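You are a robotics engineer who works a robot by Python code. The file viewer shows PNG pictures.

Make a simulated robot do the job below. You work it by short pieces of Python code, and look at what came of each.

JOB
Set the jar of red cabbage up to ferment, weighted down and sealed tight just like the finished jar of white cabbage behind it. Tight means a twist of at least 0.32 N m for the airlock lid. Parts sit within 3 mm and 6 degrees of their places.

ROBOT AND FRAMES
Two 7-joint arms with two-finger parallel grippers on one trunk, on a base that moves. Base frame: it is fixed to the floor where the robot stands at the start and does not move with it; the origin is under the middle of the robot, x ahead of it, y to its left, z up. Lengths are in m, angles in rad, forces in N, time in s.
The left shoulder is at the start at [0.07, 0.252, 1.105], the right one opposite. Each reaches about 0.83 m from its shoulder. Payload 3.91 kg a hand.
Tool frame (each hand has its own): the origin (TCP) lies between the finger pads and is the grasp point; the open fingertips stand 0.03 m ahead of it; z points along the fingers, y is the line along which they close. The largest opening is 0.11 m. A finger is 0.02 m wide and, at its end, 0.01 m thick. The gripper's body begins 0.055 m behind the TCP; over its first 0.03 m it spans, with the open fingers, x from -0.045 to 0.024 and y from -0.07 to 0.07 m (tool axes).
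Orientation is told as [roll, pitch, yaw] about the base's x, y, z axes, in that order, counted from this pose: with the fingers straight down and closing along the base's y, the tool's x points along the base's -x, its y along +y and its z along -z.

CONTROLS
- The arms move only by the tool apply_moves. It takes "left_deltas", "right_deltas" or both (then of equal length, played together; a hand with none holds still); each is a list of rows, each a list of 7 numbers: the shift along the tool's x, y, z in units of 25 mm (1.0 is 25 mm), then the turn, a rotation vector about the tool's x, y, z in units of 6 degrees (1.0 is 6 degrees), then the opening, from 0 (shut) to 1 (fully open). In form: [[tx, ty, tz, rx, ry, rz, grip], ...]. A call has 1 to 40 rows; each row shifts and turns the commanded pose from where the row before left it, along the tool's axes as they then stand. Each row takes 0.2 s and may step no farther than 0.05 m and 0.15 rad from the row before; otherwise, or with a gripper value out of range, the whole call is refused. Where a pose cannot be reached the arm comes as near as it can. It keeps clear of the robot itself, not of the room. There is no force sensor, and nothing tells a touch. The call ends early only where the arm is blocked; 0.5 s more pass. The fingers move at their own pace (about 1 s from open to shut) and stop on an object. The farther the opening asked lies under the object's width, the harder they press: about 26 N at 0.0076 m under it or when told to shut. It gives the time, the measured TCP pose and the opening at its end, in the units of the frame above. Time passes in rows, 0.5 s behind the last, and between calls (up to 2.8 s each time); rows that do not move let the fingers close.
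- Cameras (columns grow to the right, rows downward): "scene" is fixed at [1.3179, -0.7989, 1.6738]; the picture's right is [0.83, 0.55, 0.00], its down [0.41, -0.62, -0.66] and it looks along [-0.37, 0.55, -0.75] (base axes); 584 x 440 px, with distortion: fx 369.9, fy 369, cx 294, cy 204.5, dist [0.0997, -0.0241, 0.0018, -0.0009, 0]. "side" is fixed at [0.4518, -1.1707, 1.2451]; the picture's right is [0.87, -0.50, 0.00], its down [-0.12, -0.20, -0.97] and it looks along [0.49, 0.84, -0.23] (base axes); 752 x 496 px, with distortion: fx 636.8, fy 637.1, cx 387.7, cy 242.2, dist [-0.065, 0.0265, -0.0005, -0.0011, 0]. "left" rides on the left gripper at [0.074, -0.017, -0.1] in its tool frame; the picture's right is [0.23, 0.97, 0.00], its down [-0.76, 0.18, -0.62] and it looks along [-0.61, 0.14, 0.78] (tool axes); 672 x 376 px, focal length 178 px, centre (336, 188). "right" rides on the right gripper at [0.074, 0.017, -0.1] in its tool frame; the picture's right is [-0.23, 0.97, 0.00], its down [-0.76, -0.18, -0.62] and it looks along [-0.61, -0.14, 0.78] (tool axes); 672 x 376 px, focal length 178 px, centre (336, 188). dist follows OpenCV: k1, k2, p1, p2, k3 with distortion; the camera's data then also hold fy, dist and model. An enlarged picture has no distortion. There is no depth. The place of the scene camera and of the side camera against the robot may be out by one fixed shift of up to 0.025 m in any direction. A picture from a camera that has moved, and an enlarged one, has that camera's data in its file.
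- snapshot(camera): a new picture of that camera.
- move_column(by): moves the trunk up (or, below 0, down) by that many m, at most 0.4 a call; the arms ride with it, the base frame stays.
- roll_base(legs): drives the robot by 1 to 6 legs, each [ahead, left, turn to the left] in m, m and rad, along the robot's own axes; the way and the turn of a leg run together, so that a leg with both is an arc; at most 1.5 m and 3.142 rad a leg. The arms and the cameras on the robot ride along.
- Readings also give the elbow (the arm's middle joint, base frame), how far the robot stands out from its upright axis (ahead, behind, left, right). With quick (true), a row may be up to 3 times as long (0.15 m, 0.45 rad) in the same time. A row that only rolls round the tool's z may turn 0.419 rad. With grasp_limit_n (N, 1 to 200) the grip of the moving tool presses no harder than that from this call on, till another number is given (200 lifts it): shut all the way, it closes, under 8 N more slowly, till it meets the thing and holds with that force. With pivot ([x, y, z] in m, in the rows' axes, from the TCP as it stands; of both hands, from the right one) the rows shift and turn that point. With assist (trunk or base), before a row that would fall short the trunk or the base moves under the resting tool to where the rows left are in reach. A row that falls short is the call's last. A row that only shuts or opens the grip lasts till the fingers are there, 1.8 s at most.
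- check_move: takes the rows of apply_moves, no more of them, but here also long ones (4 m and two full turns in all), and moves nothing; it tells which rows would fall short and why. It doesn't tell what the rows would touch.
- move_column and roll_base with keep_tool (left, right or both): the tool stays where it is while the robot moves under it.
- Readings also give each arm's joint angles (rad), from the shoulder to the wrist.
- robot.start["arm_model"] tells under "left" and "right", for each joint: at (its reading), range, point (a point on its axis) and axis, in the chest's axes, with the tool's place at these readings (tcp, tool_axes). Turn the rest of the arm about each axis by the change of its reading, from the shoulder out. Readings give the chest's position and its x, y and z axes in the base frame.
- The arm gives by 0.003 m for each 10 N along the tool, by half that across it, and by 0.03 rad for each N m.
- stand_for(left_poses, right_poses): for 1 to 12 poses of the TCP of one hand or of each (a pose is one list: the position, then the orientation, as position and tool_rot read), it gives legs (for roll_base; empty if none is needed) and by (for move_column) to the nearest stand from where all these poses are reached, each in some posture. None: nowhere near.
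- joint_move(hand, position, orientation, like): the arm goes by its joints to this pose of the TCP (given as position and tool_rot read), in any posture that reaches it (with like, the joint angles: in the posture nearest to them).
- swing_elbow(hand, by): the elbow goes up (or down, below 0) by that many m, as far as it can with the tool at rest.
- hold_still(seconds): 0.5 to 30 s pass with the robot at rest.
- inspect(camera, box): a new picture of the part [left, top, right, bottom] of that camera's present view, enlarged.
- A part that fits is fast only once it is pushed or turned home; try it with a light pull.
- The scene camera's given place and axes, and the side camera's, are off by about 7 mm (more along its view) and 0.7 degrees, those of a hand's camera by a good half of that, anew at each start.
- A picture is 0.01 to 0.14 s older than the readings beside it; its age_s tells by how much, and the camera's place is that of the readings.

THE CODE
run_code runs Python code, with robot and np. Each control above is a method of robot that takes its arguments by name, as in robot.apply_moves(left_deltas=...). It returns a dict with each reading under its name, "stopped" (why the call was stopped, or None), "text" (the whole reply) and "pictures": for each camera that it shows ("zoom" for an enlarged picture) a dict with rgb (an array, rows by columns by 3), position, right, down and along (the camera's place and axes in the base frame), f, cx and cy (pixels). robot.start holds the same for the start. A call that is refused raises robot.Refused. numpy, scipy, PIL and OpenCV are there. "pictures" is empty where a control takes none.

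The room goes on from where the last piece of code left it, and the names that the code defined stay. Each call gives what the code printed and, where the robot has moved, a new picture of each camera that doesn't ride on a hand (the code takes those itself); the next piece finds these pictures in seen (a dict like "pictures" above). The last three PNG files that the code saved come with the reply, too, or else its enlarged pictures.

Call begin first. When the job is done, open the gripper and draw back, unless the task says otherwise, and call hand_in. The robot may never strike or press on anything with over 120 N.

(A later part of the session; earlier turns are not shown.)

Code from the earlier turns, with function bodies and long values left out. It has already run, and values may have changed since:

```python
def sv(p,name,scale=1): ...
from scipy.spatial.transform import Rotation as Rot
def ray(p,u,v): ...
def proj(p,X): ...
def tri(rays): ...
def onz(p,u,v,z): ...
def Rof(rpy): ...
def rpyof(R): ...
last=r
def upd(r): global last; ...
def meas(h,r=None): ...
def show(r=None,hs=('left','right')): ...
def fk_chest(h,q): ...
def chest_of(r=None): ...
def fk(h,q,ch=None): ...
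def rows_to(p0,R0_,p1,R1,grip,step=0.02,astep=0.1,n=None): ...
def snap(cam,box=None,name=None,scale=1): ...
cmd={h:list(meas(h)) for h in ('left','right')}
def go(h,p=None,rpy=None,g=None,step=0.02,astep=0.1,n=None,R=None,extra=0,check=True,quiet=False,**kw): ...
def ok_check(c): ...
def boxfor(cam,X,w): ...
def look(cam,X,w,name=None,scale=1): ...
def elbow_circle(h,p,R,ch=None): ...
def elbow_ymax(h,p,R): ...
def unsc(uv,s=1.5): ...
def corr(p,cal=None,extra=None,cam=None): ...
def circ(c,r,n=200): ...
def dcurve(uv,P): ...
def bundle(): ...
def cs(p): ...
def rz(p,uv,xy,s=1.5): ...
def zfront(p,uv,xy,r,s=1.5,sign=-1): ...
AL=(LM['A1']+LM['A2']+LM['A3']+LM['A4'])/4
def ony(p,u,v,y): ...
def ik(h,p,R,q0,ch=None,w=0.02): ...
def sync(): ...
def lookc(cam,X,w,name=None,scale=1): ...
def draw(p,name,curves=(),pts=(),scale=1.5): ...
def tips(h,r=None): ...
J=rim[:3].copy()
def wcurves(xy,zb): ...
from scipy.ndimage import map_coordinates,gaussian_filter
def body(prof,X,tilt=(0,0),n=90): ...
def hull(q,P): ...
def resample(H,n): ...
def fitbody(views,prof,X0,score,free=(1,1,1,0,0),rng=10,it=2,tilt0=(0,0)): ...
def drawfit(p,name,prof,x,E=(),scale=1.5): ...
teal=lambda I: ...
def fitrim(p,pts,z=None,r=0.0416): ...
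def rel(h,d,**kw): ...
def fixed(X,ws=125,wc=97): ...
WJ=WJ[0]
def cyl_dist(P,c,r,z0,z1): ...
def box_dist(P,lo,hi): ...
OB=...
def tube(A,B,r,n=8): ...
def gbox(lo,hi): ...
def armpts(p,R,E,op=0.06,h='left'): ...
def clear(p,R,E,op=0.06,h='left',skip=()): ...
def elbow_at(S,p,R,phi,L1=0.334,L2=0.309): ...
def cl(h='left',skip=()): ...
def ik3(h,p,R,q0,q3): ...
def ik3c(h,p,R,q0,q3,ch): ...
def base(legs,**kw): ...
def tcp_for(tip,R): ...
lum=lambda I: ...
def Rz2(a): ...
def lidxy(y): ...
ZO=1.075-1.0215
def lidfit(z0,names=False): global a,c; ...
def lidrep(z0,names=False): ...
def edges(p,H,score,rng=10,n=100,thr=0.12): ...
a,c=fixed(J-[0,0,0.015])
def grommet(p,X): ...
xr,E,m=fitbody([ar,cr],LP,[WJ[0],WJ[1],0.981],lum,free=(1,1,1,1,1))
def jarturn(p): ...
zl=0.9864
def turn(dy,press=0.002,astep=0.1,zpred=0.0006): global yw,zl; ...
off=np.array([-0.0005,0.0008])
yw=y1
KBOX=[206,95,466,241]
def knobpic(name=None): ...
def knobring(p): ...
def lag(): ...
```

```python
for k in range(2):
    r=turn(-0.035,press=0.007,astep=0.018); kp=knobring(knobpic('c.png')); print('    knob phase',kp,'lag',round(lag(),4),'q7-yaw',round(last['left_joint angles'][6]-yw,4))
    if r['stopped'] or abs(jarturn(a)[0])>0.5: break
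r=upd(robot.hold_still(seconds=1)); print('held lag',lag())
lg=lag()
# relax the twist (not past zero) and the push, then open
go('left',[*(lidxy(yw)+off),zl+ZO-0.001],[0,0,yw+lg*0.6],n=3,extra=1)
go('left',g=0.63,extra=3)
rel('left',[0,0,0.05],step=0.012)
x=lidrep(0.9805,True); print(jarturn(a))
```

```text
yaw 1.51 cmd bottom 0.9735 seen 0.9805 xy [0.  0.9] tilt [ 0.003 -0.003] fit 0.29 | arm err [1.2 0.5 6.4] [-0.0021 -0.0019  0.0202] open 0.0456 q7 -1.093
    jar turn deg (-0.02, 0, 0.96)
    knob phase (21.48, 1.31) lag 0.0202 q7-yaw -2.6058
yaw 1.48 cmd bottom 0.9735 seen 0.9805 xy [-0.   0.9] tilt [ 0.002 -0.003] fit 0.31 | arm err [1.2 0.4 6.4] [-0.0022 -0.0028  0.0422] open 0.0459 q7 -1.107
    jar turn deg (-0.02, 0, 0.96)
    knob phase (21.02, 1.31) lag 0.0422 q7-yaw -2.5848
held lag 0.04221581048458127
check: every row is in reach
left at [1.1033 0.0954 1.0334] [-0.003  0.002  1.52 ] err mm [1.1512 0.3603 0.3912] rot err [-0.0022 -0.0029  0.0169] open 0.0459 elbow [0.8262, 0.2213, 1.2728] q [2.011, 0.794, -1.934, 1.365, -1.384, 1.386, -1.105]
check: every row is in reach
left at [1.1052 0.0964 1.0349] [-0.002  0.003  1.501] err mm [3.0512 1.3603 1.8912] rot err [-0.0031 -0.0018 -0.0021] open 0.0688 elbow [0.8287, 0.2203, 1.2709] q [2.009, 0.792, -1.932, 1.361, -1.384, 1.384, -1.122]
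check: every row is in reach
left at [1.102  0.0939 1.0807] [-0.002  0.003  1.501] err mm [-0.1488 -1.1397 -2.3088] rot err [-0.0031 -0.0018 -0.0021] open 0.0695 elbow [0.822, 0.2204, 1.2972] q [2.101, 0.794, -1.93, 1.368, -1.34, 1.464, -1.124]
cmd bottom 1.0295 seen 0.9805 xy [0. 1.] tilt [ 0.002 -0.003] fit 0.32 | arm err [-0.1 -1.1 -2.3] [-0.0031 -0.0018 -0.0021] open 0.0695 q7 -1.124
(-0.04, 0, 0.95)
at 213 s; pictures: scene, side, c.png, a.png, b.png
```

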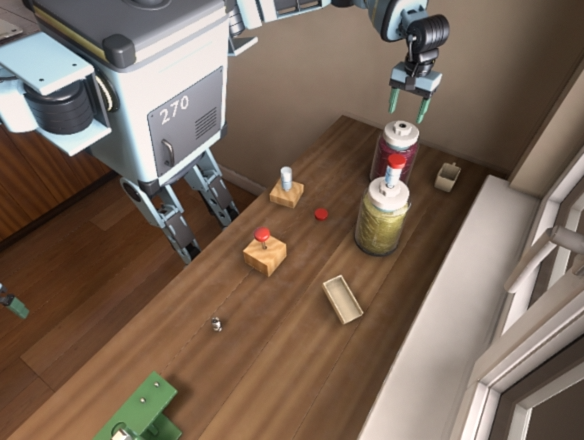

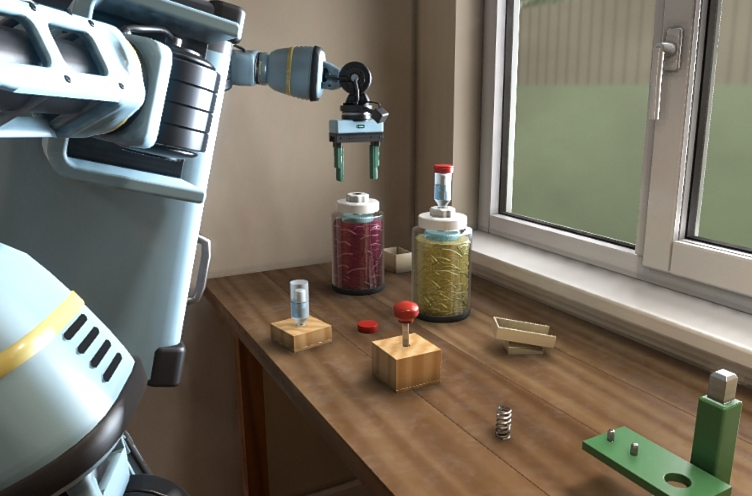

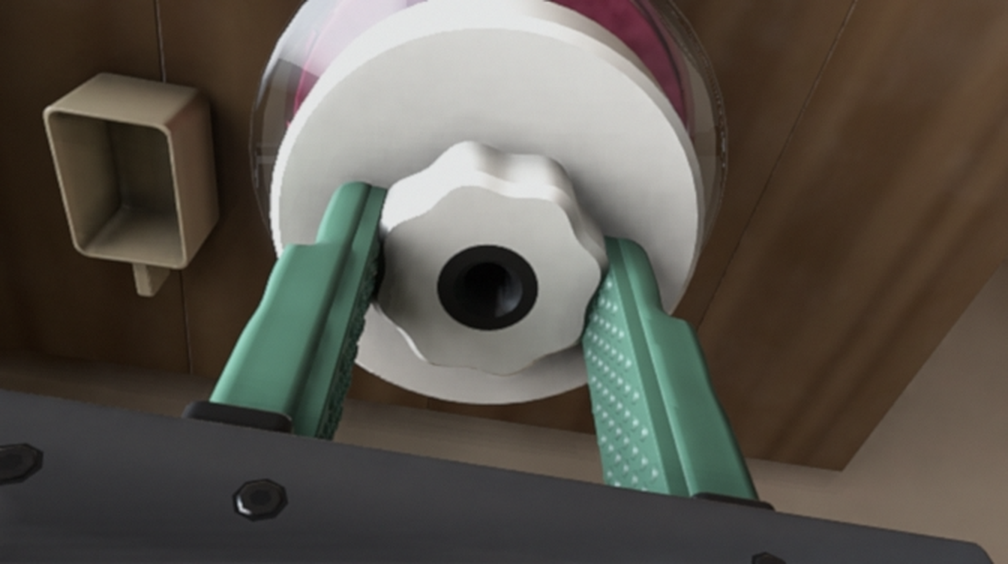

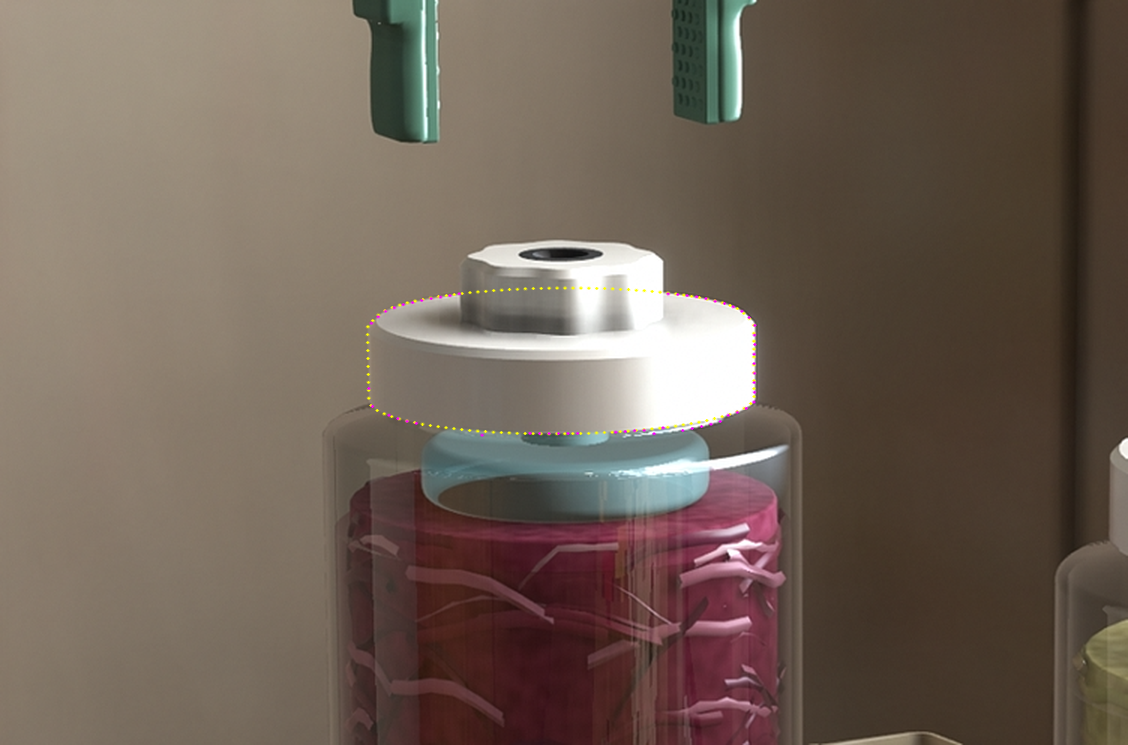

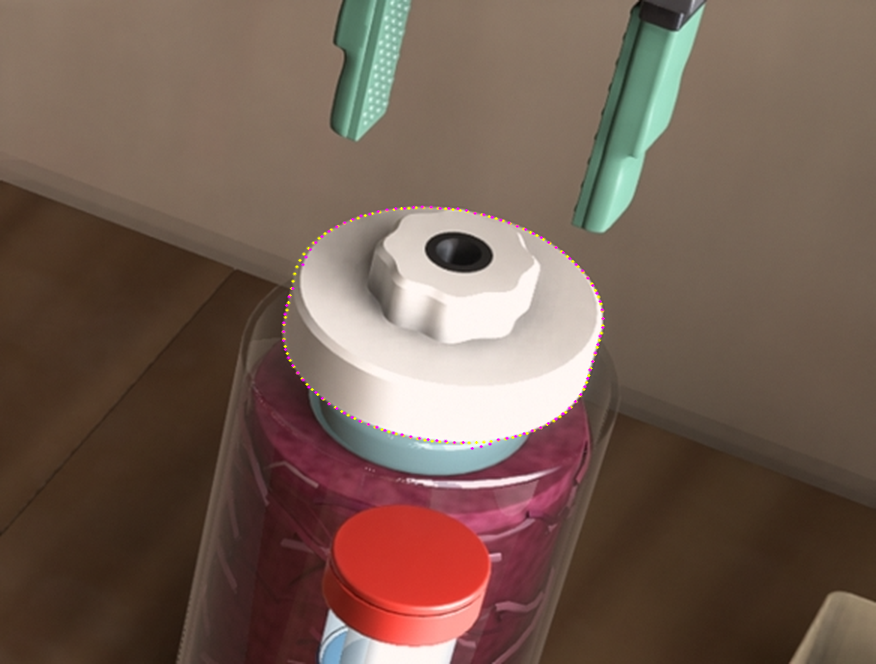

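```python
G=np.array([J[0],J[1],1.0162]); a,c=fixed(G); gs=grommet(c,G); print('grommet (scene)',(gs[:2]-J[:2])*1000,'side lateral',rz(a,(0,0),J) if False else '')
OB['redjar']=lambda P:np.minimum(np.minimum(cyl_dist(P,J,0.0615,0.8,0.98),cyl_dist(P,J,0.049,0.8,1.003)),cyl_dist(P,J,0.025,0.8,1.019))
go('left',[1.10,0.095,1.13],[0,0,1.05],g=0.55)
go('left',[1.02,-0.06,1.13],step=0.025); print(cl())
go('left',[0.90,-0.15,1.08],step=0.025); print(cl())
go('left',[AL[0],AL[1],0.965],step=0.02,extra=4); print(cl())
ac=[circ([AL[0],AL[1],0.9085],0.016,60),circ([AL[0],AL[1],0.8747],0.0165,60)]
a=lookc('side',AL+[0,0,0.065],140); draw(a,'a.png',ac,tips('left'))
b=lookc('left',AL+[0,0,0.06],220); draw(b,'b.png',ac,tips('left'))
c=lookc('scene',AL+[0,0,0.06],97); draw(c,'c.png',ac,tips('left'))
```

```text
grommet (scene) [-0.3394  1.7842] side lateral 
check: every row is in reach
left at [1.1014 0.0939 1.1284] [-0.001  0.001  1.052] err mm [ 1.4 -1.1 -1.6] rot err [-0.0014 -0.0004  0.002 ] open 0.0607 elbow [0.8182, 0.2177, 1.3098] q [2.147, 0.789, -1.864, 1.342, -1.332, 1.574, -1.578]
check: every row is in reach
left at [ 1.0207 -0.0593  1.1283] [0.001 0.001 1.052] err mm [ 0.7  0.7 -1.7] rot err [-0.0004  0.0014  0.002 ] open 0.0607 elbow [0.8359, 0.1873, 1.3316] q [2.185, 0.67, -1.838, 1.754, -1.283, 1.496, -1.065]
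[(0.103, 'fore', 'wall'), (0.105, 'hand', 'white'), (0.15, 'hand', 'redjar'), (0.164, 'wrist', 'white')]
check: every row is in reach
left at [ 0.8999 -0.1496  1.079 ] [-0.001 -0.001  1.052] err mm [-0.1  0.4 -1. ] rot err [ 0.0004 -0.0014  0.002 ] open 0.0607 elbow [0.8605, 0.1507, 1.3312] q [2.185, 0.541, -1.841, 2.155, -1.346, 1.34, -0.552]
[(0.137, 'hand', 'airlock'), (0.156, 'fore', 'wall'), (0.169, 'hand', 'white'), (0.204, 'hand', 'knob')]
check: every row is in reach
left at [ 0.8649 -0.1414  0.9638] [-0.001  0.001  1.052] err mm [ 0.5154 -0.78   -1.2   ] rot err [-0.0014 -0.0004  0.002 ] open 0.0607 elbow [0.8763, 0.1411, 1.2749] q [1.984, 0.513, -2.032, 2.255, -1.693, 1.185, -0.368]
[(0.022, 'hand', 'airlock'), (0.157, 'fore', 'wall'), (0.16, 'wrist', 'airlock'), (0.161, 'hand', 'white')]
at 221 s; pictures: scene, side, a.png, b.png, c.png
```

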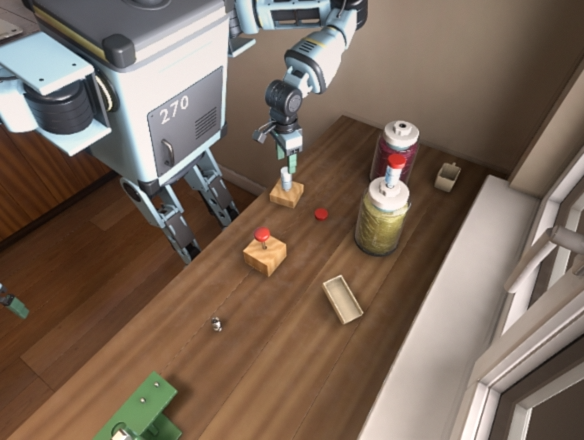

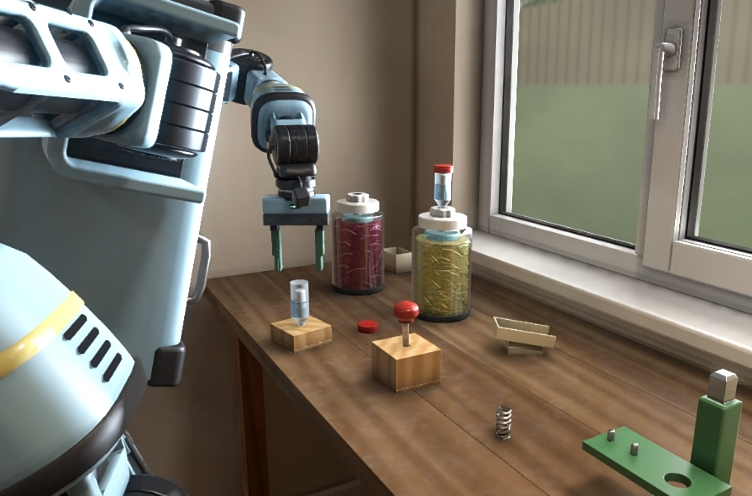

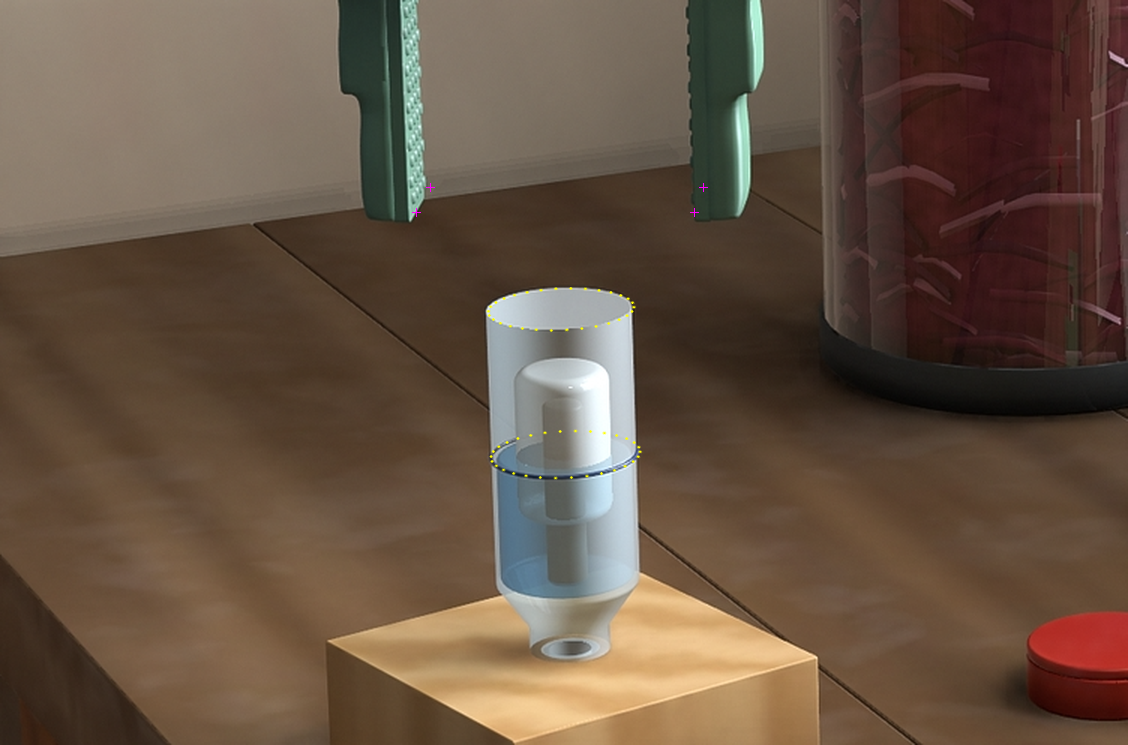

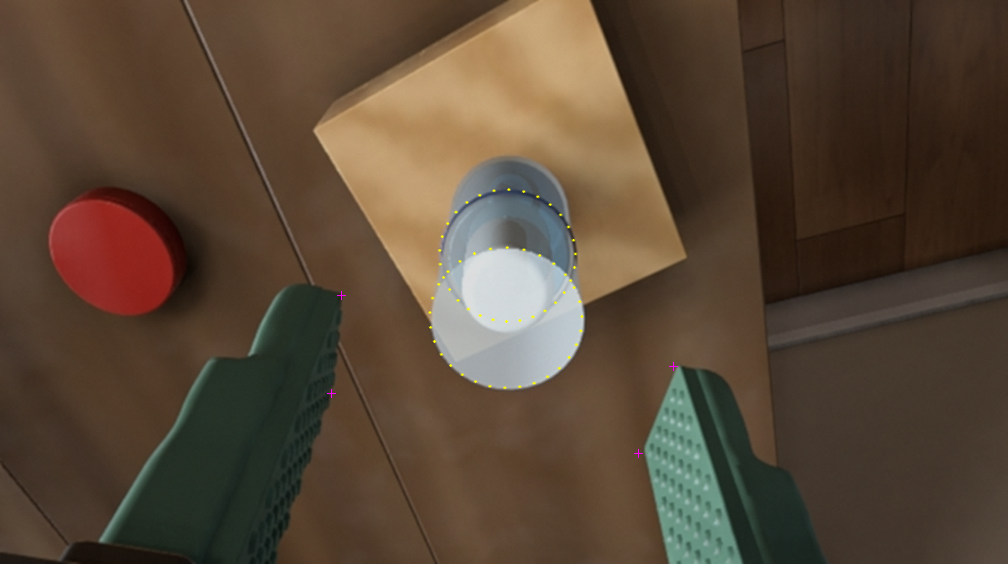

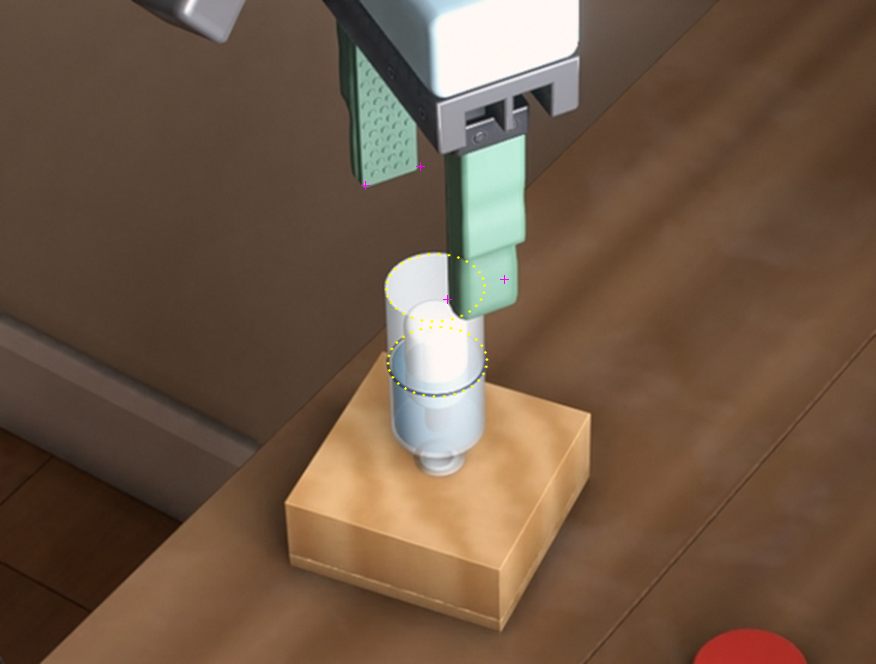

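```python
go('left',[AL[0]+0.0002,AL[1],0.900],step=0.011,extra=1)
go('left',g=0.0,extra=3,grasp_limit_n=22)
a=lookc('side',AL+[0,0,0.05],140); draw(a,'a.png',ac,tips('left'))
rel('left',[0,0,0.035],step=0.005)
rel('left',[0,0,0.025],step=0.012,extra=1)
a=lookc('side',AL+[0,0,0.065],140,'b.png',1.5)
c=lookc('scene',AL+[0,0,0.06],97,'c.png',1.5)
```

```text
check: every row is in reach
left at [ 0.8661 -0.1413  0.8988] [0.001 0.001 1.052] err mm [ 1.5154 -0.68   -1.2   ] rot err [-0.0004  0.0014  0.002 ] open 0.0607 elbow [0.8853, 0.1301, 1.2343] q [1.848, 0.469, -2.126, 2.168, -1.861, 1.114, -0.34]
check: every row is in reach
left at [ 0.865  -0.1406  0.8987] [0.001 0.001 1.052] err mm [ 0.4154  0.02   -1.3   ] rot err [-0.0004  0.0014  0.002 ] open 0.0309 elbow [0.8853, 0.1301, 1.2343] q [1.85, 0.469, -2.124, 2.169, -1.859, 1.114, -0.34]
check: every row is in reach
left at [ 0.8646 -0.141   0.934 ] [0.001 0.001 1.052] err mm [ 0.0154 -0.38   -1.    ] rot err [-0.0004  0.0014  0.002 ] open 0.0309 elbow [0.8822, 0.1364, 1.2546] q [1.916, 0.496, -2.072, 2.218, -1.773, 1.157, -0.356]
check: every row is in reach
left at [ 0.8647 -0.1419  0.9595] [0.001 0.001 1.052] err mm [ 0.1154 -1.28   -0.5   ] rot err [-0.0004  0.0014  0.002 ] open 0.0309 elbow [0.8766, 0.1433, 1.2743] q [1.97, 0.506, -2.046, 2.244, -1.705, 1.175, -0.367]
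at 227 s; pictures: scene, side, a.png, b.png, c.png
```

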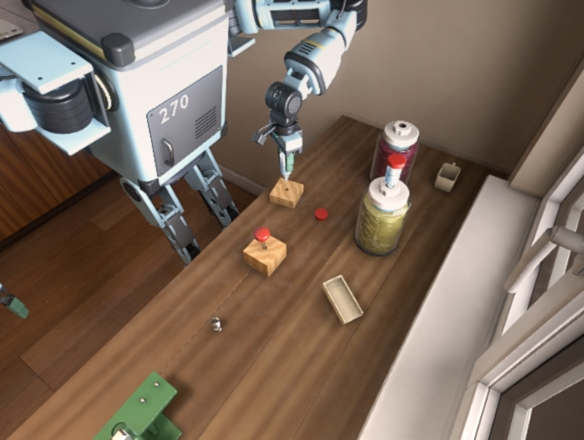

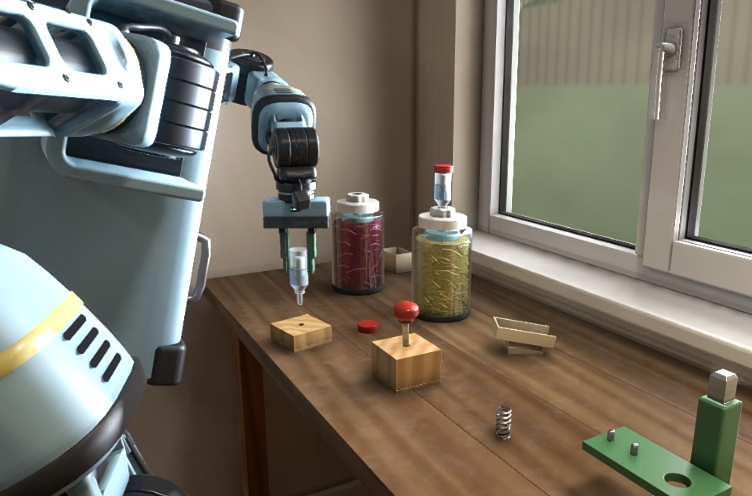

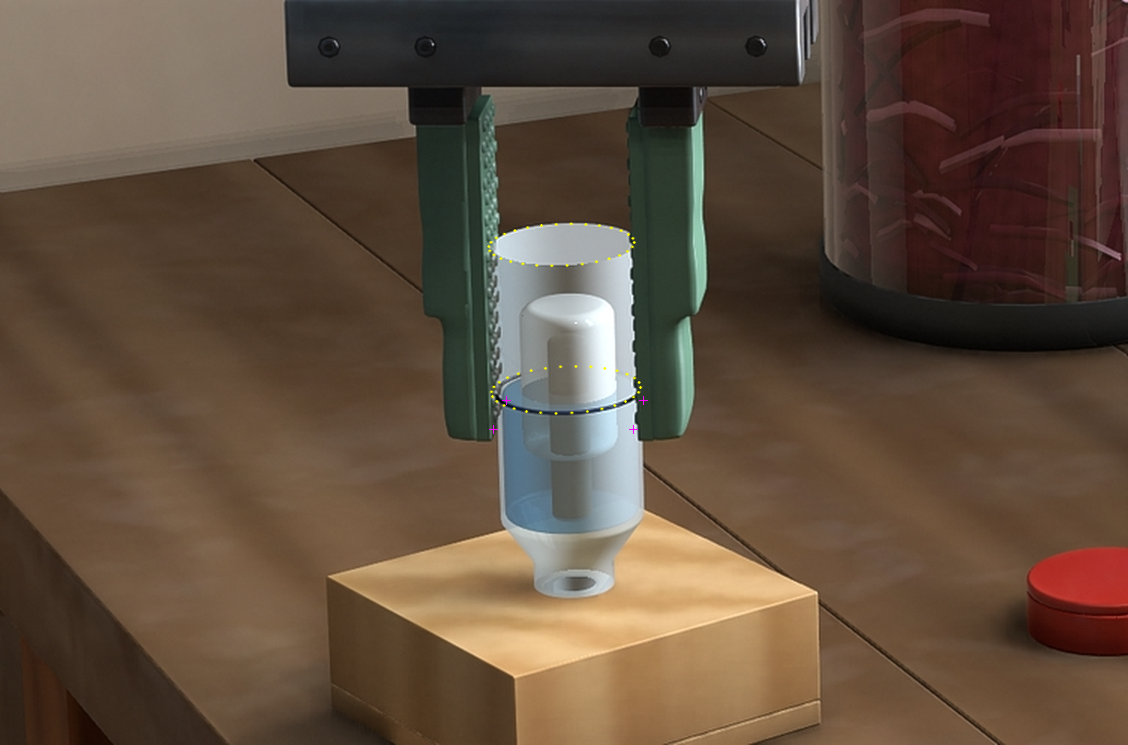

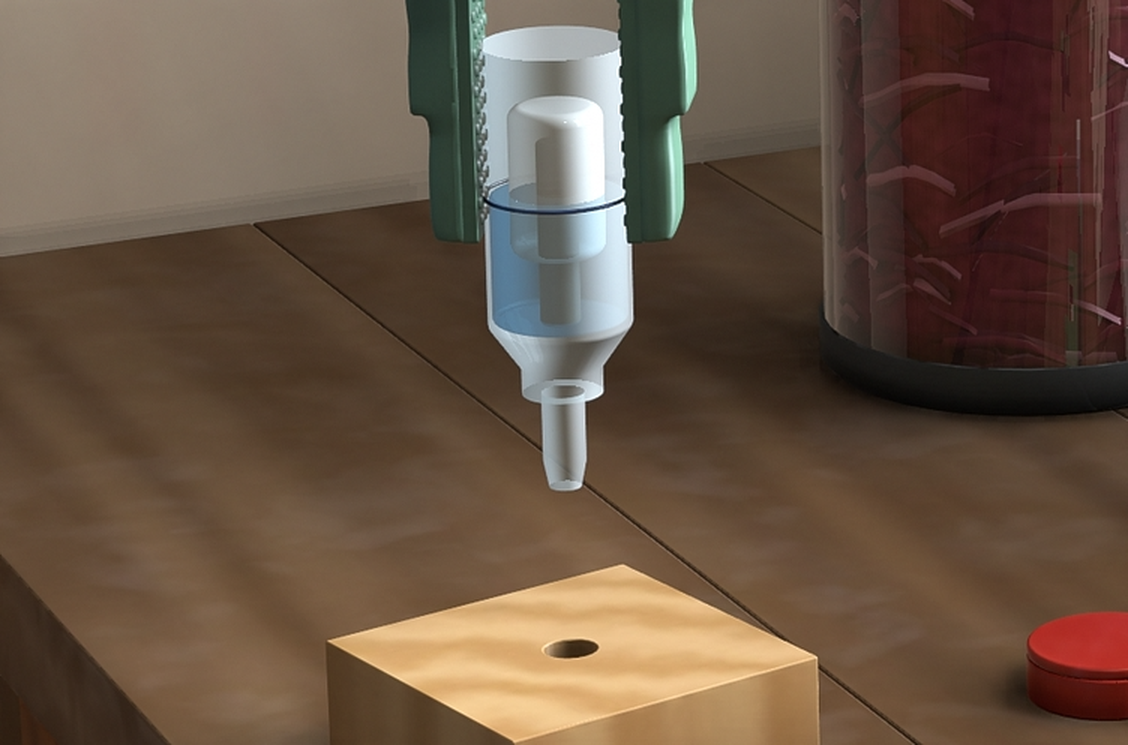

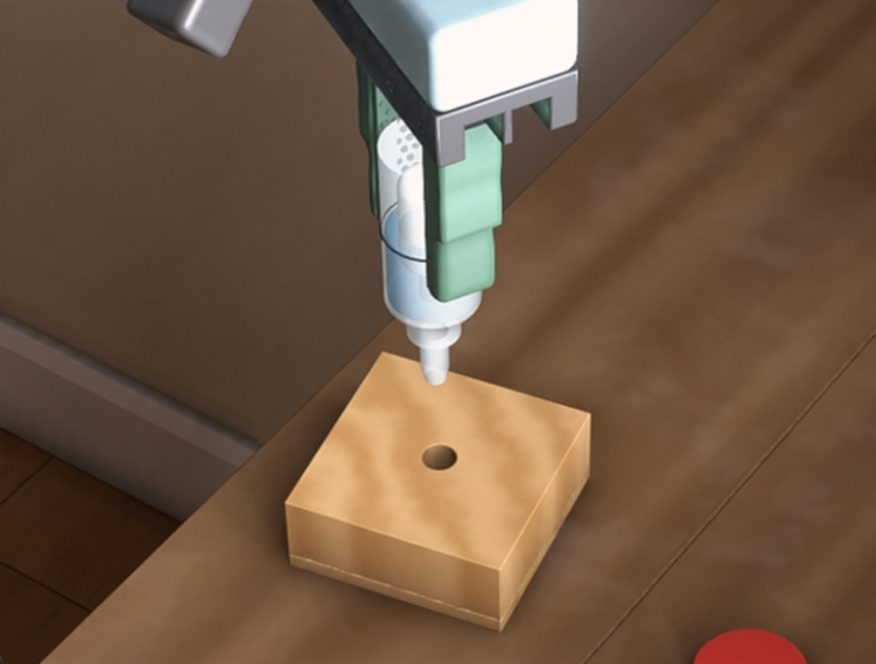

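```python
print('stem tip',tri([ray(cs(a),*unsc((566,486))),ray(cs(c),*unsc((434,377)))]),'collar',tri([ray(cs(a),*unsc((563,391))),ray(cs(c),*unsc((434,330)))]),'tcp',cmd['left'][0])
go('left',[0.90,-0.15,1.12],step=0.018)
go('left',[1.02,-0.06,1.14],step=0.018); print(cl())
GX=np.array([J[0]-0.0003,J[1]+0.0005])
go('left',[*GX,1.14],step=0.018); print(cl())
go('left',[*GX,1.1145],step=0.008,extra=2)
a,c=fixed(G+[0,0,0.025]); sv(a,'a.png',2); sv(c,'c.png',2)
b=lookc('left',G+[0,0,0.01],130,'b.png',1.5)
```

```text
stem tip (array([ 0.8638, -0.1418,  0.8676]), [0.00010142830516919687, 0.00010142830516921259]) collar (array([ 0.8641, -0.1414,  0.8896]), [7.77044609797551e-05, 7.770446097965018e-05]) tcp [ 0.8646 -0.1406  0.96  ]
check: every row is in reach
left at [ 0.8986 -0.1501  1.1184] [0.001 0.001 1.052] err mm [-1.4 -0.1 -1.6] rot err [-0.0004  0.0014  0.002 ] open 0.0309 elbow [0.8482, 0.1518, 1.3554] q [2.25, 0.546, -1.794, 2.131, -1.244, 1.389, -0.586]
check: every row is in reach
left at [ 1.0199 -0.0609  1.1386] [0.001 0.001 1.052] err mm [-0.1 -0.9 -1.4] rot err [-0.0004  0.0014  0.002 ] open 0.0309 elbow [0.8376, 0.1904, 1.3345] q [2.217, 0.672, -1.817, 1.754, -1.264, 1.527, -1.063]
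[(0.1, 'fore', 'wall'), (0.12, 'hand', 'white'), (0.158, 'hand', 'redjar'), (0.172, 'wrist', 'white')]
check: every row is in reach
left at [1.1025 0.0955 1.139 ] [0.001 0.001 1.052] err mm [-0.2792 -0.0471 -1.    ] rot err [-0.0004  0.0014  0.002 ] open 0.0309 elbow [0.821, 0.2206, 1.3144] q [2.159, 0.784, -1.855, 1.323, -1.326, 1.599, -1.59]
[(0.067, 'fore', 'wall'), (0.09, 'hand', 'redjar'), (0.186, 'hand', 'white'), (0.202, 'hand', 'wall')]
check: every row is in reach
left at [1.1025 0.095  1.113 ] [ 0.001 -0.001  1.052] err mm [-0.2792 -0.5471 -1.5   ] rot err [0.0014 0.0004 0.002 ] open 0.0309 elbow [0.8228, 0.2191, 1.302] q [2.117, 0.796, -1.862, 1.349, -1.349, 1.552, -1.578]
at 236 s; pictures: scene, side, a.png, c.png, b.png
```

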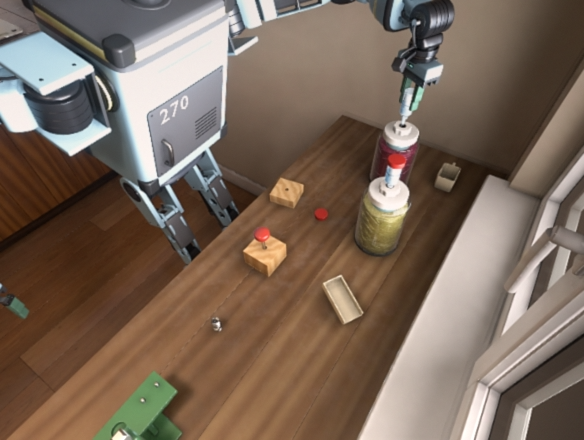

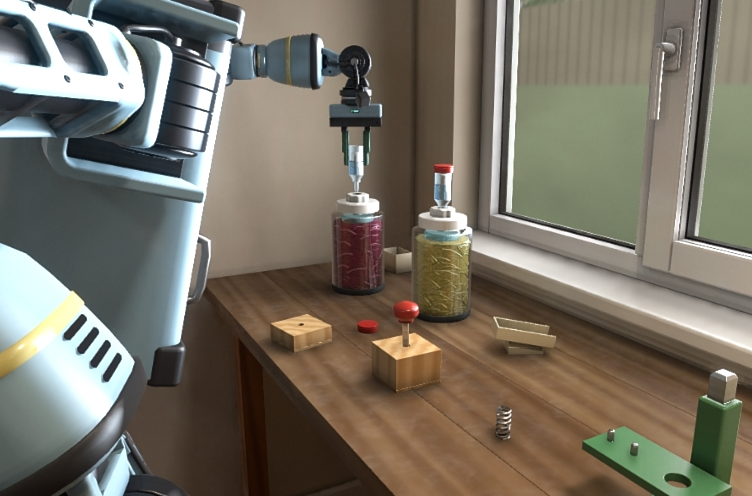

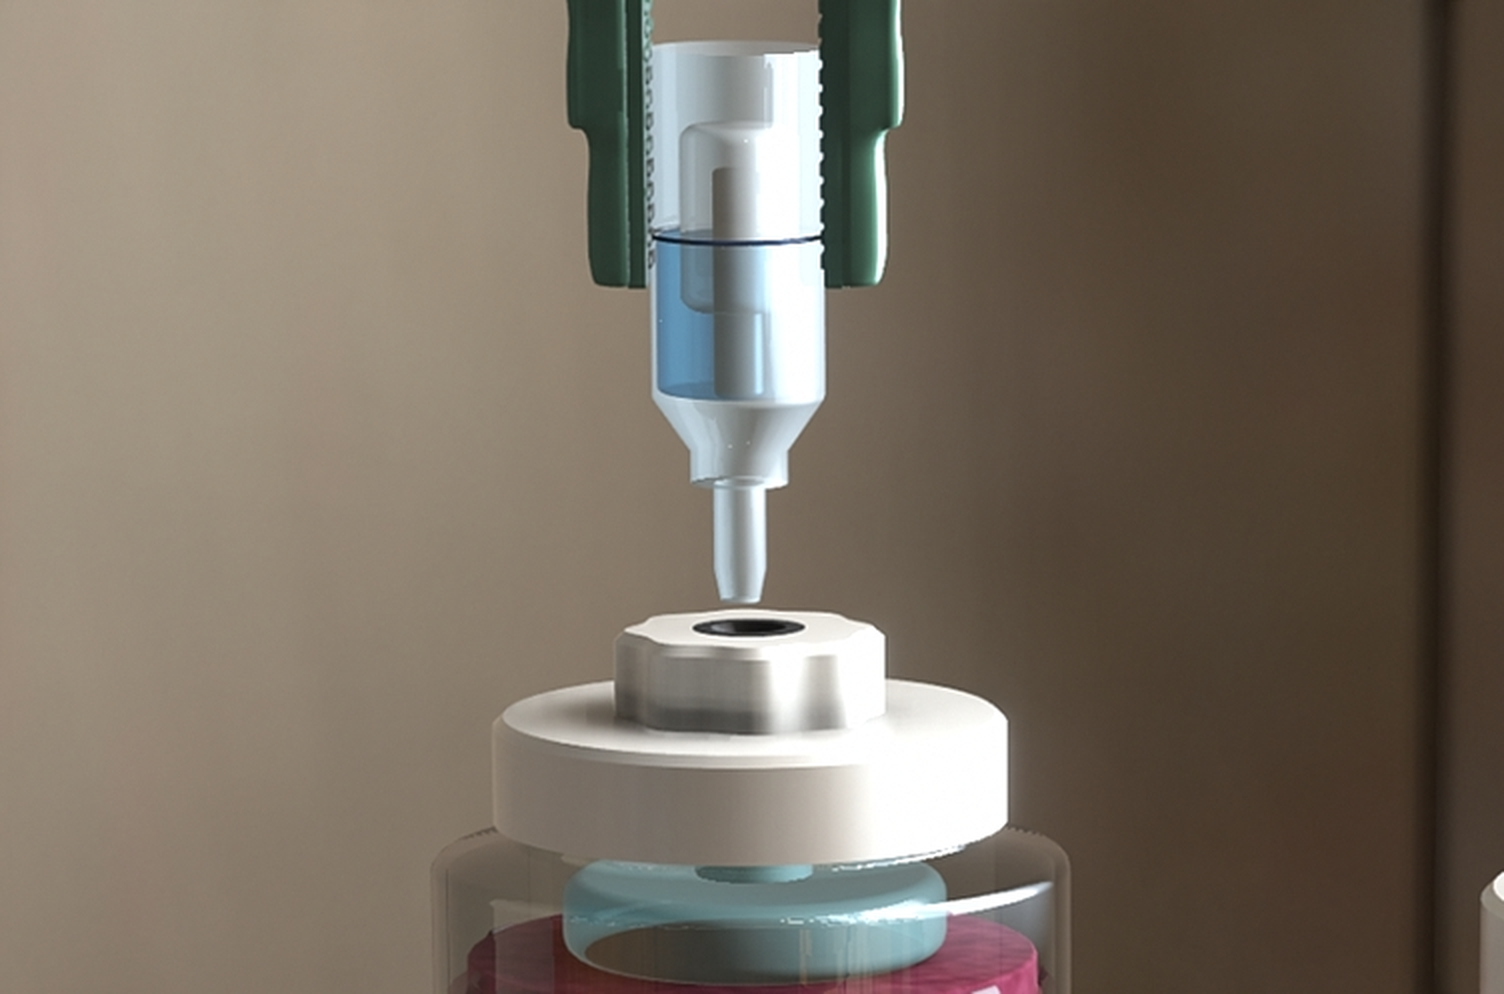

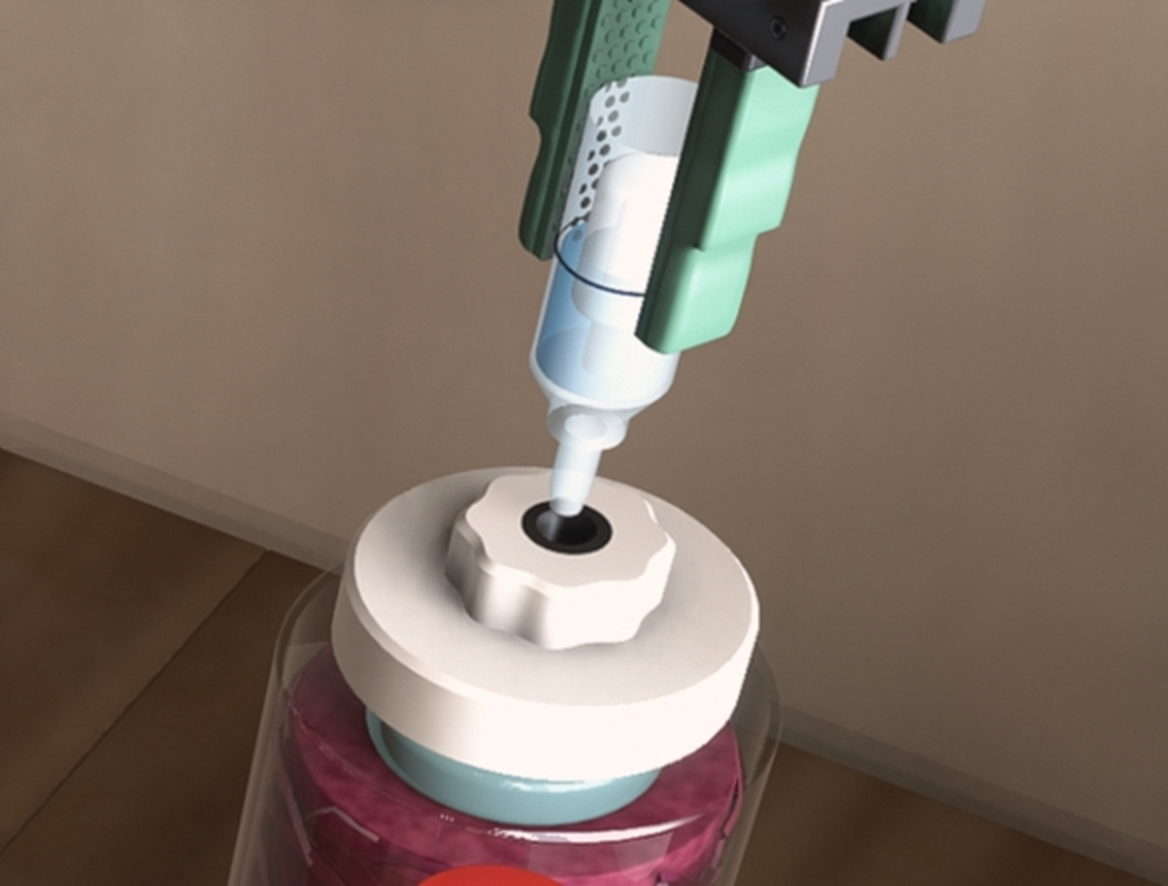

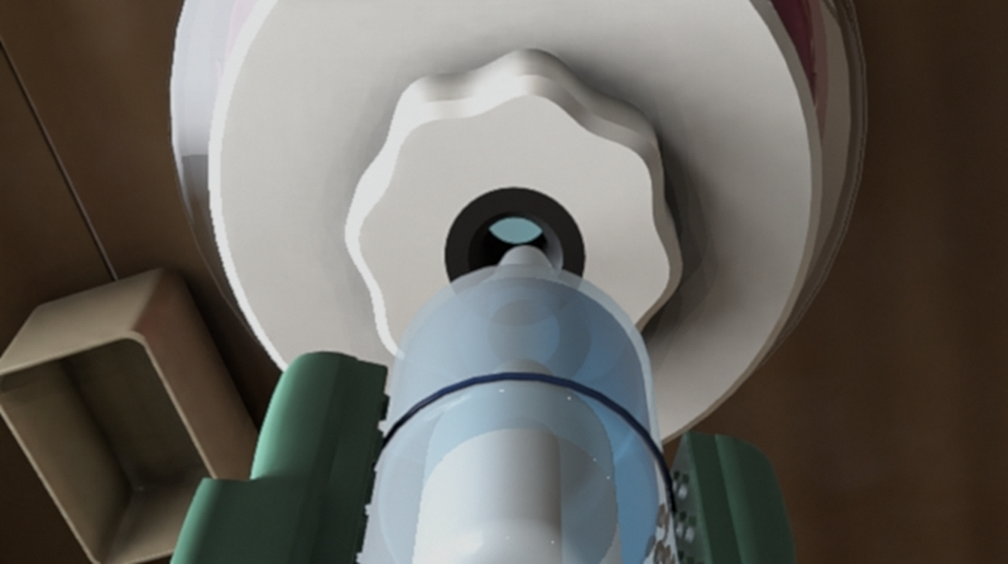

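```python
def tri2(ua,uc,s=2): return tri([ray(cs(a),*unsc(ua,s)),ray(cs(c),*unsc(uc,s))])
tip=tri2((740,599.5),(567.5,507)); col=tri2((739.5,482),(586.5,427)); gr=tri2((749,628),(567,527)); print(tip,col,gr)
d=gr[0][:2]-tip[0][:2]; print('correction mm',d*1000)
rel('left',[d[0],d[1],-0.002],extra=2)
a,c=fixed(G+[0,0,0.025]); sv(a,'a.png',2); sv(c,'c.png',2)
b=lookc('left',G+[0,0,0.01],130,'b.png',1.5)
```

```text
(array([1.1019, 0.0965, 1.0218]), [6.155053405149663e-06, 6.1550534051290455e-06]) (array([1.1017, 0.0961, 1.044 ]), [0.00017341503673922717, 0.00017341503673927965]) (array([1.1032, 0.096 , 1.0167]), [0.0002909430075320833, 0.00029094300753185204])
correction mm [ 1.3269 -0.5441]
check: every row is in reach
left at [1.1032 0.0948 1.1117] [0.001 0.001 1.052] err mm [-0.9061 -0.2031 -0.8   ] rot err [-0.0004  0.0014  0.002 ] open 0.0309 elbow [0.8228, 0.2209, 1.3025] q [2.114, 0.794, -1.862, 1.347, -1.349, 1.548, -1.576]
at 236 s; pictures: scene, side, a.png, c.png, b.png
```

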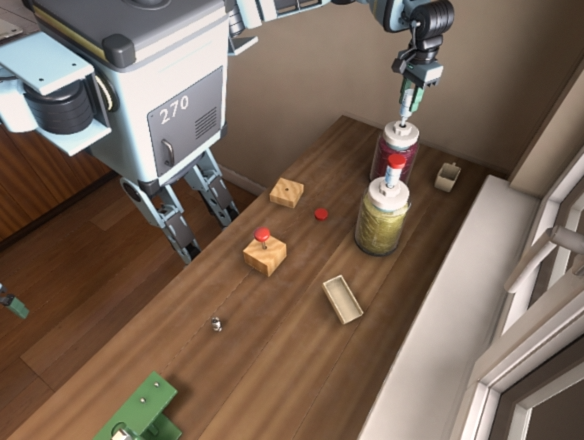

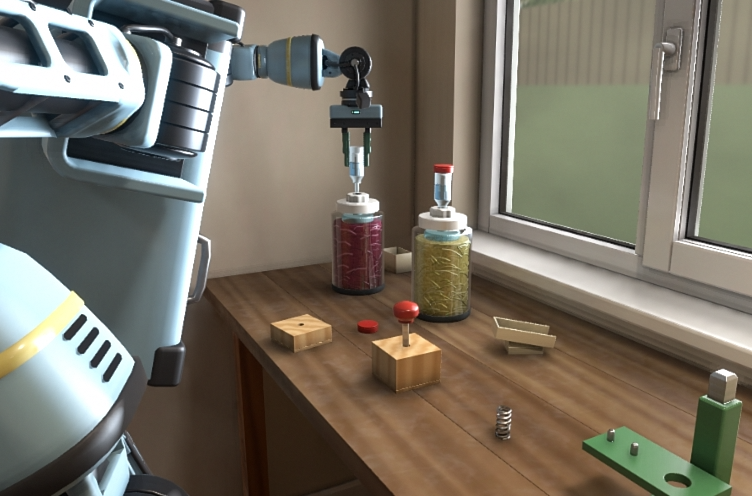

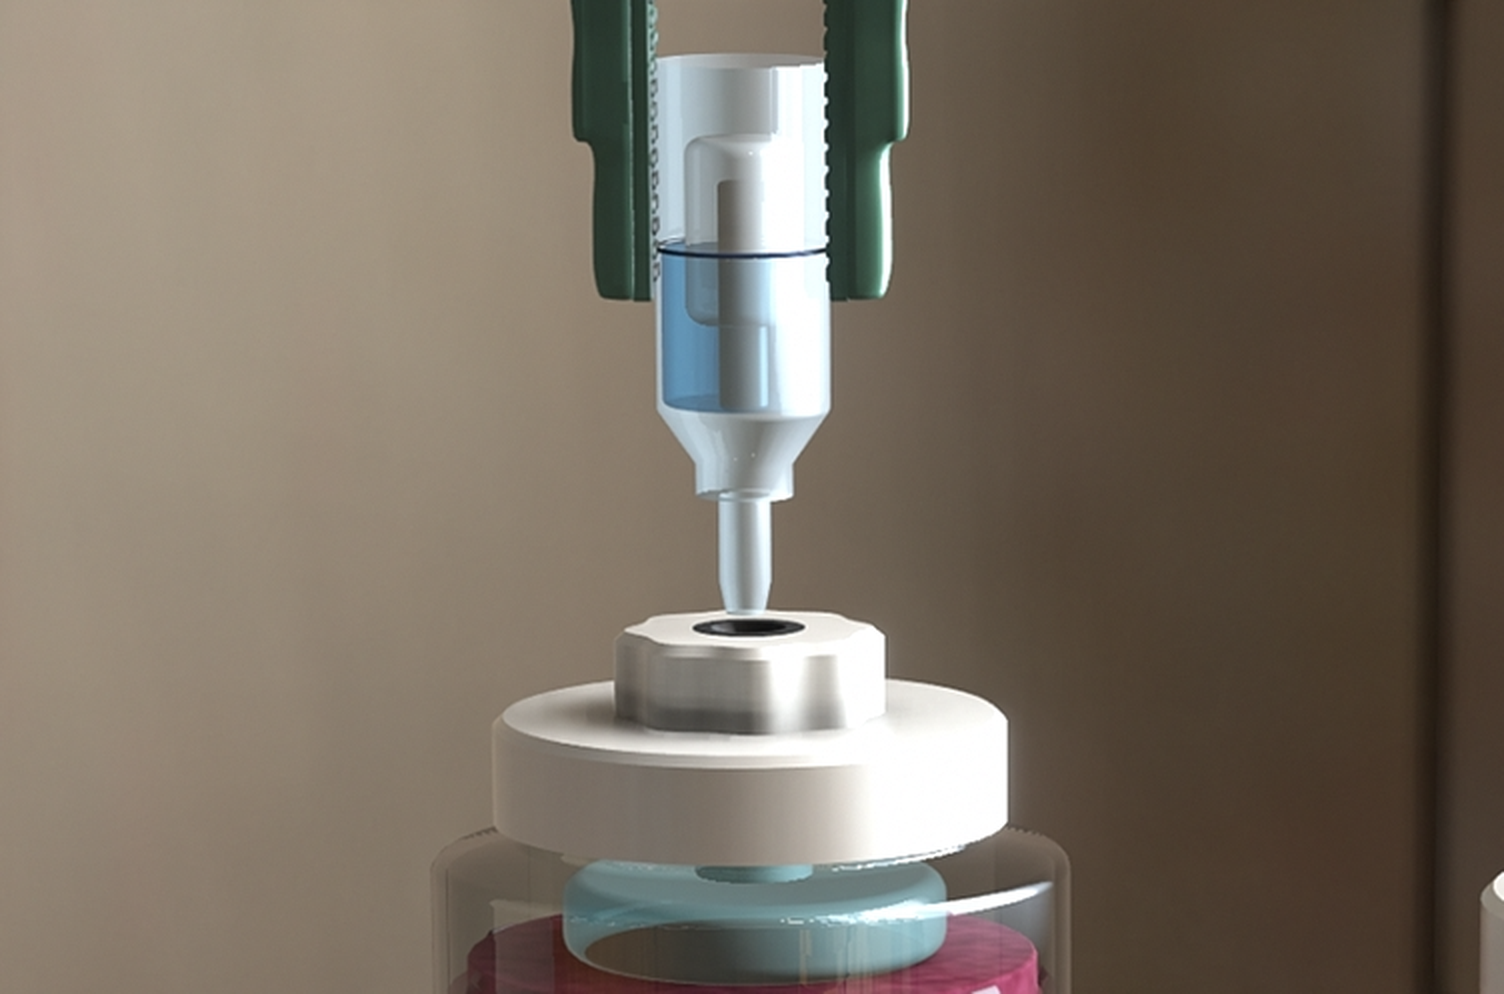

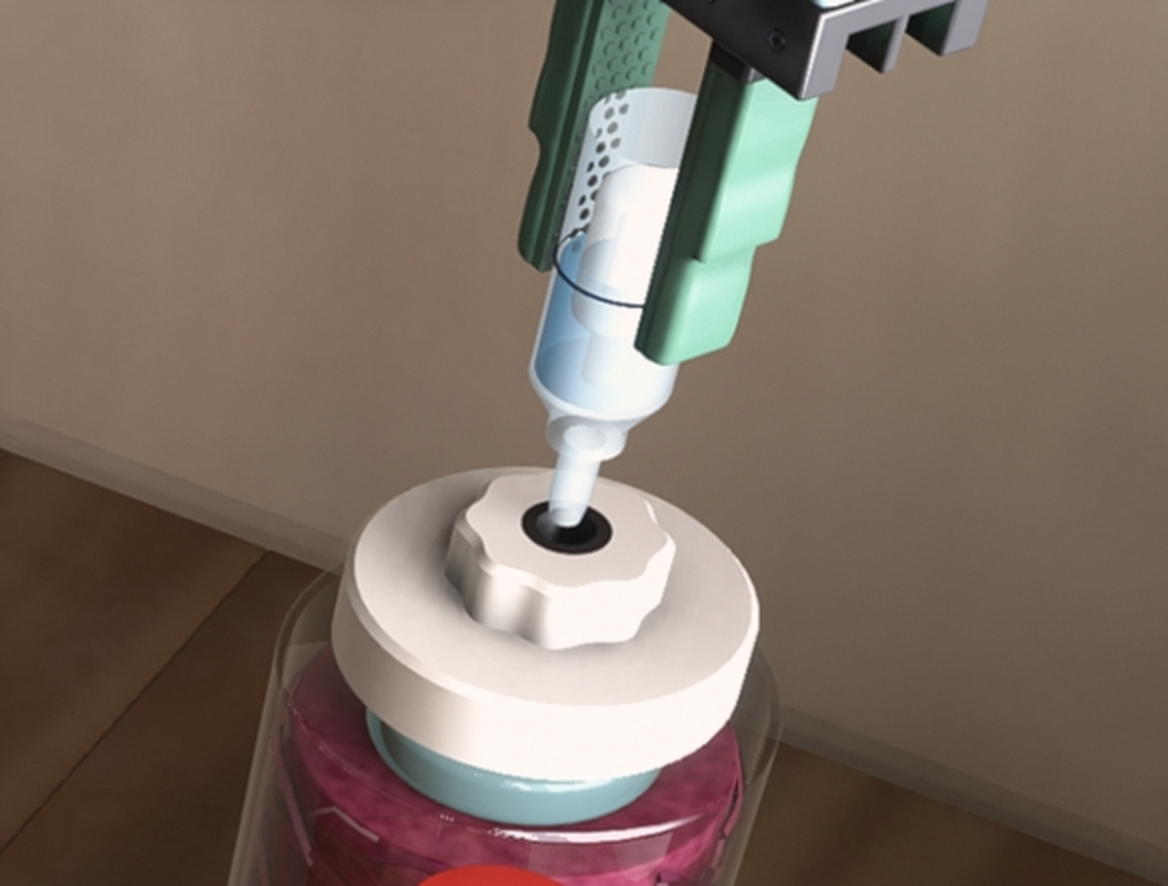

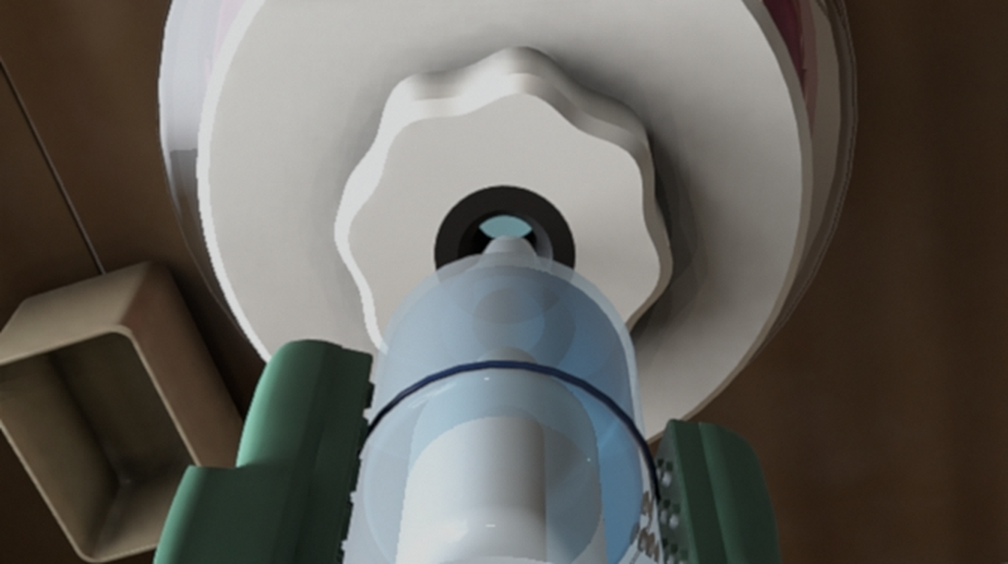

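```python
GA=gr[0].copy()
def linez(p,xy,zlo,zhi):
    q=cs(p); d=np.array(xy[:2])-q['position'][:2]; d/=np.linalg.norm(d); n=np.array([d[1],-d[0]])
    zs=np.arange(zlo,zhi,0.00005); I=gaussian_filter(np.asarray(p['rgb'],float).mean(2),0.5); v=0
    for s in (-0.002,0,0.002,0.004):
        f=np.array(xy[:2])-d*np.sqrt(0.0163**2-s*s)+n*s; U=proj(q,np.c_[np.tile(f,(len(zs),1)),zs]); v=v+map_coordinates(I,[U[:,1],U[:,0]],order=1)
    return round(float(zs[v.argmin()]),4)
print('reference line',linez(lookc('side',WJ-[0,0,0.04],125),xr,1.05,1.075))
def alrep():
    global a,c
    a,c=fixed(G+[0,0,0.035]); pm,Rm=meas('left'); lz=linez(a,GA,1.05,1.095)
    print('cmd z %.4f'%cmd['left'][0][2],'line',lz,'tcp-line %.4f'%(cmd['left'][0][2]-lz),'arm err',np.round((pm-cmd['left'][0])*1000,1),np.round(Rot.from_matrix(Rm@cmd['left'][1].T).as_rotvec(),3),last['left_opening']); return lz
rel('left',[0.0007,-0.0002,0],quiet=True); alrep()
for dz in (-0.008,-0.006,-0.005,-0.004,-0.003):
    rel('left',[0,0,dz],step=0.002,extra=1,quiet=True); lz=alrep()
    if cmd['left'][0][2]-lz<0.018: break
sv(a,'a.png',1.5); sv(c,'c.png',1.5)
```

```text
reference line 1.0627
cmd z 1.1125 line 1.0872 tcp-line 0.0253 arm err [-1.6 -0.8 -0.8] [-0.     0.001  0.002] 0.0309
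cmd z 1.1045 line 1.0787 tcp-line 0.0258 arm err [-0.9 -1.3 -1.7] [-0.     0.001  0.002] 0.0309
cmd z 1.0985 line 1.0733 tcp-line 0.0252 arm err [-1.9 -0.8 -1.1] [ 0.002 -0.     0.002] 0.0309
cmd z 1.0935 line 1.0684 tcp-line 0.0251 arm err [ 0.2 -1.1 -1.2] [ 0.001 -0.002  0.002] 0.0309
cmd z 1.0895 line 1.0648 tcp-line 0.0247 arm err [ 0.6 -1.3 -1.2] [ 0.002 -0.     0.002] 0.0309
cmd z 1.0865 line 1.0622 tcp-line 0.0243 arm err [0.1 0.4 0.5] [ 0.002 -0.     0.002] 0.0309
at 241 s; pictures: scene, side, a.png, c.png
```

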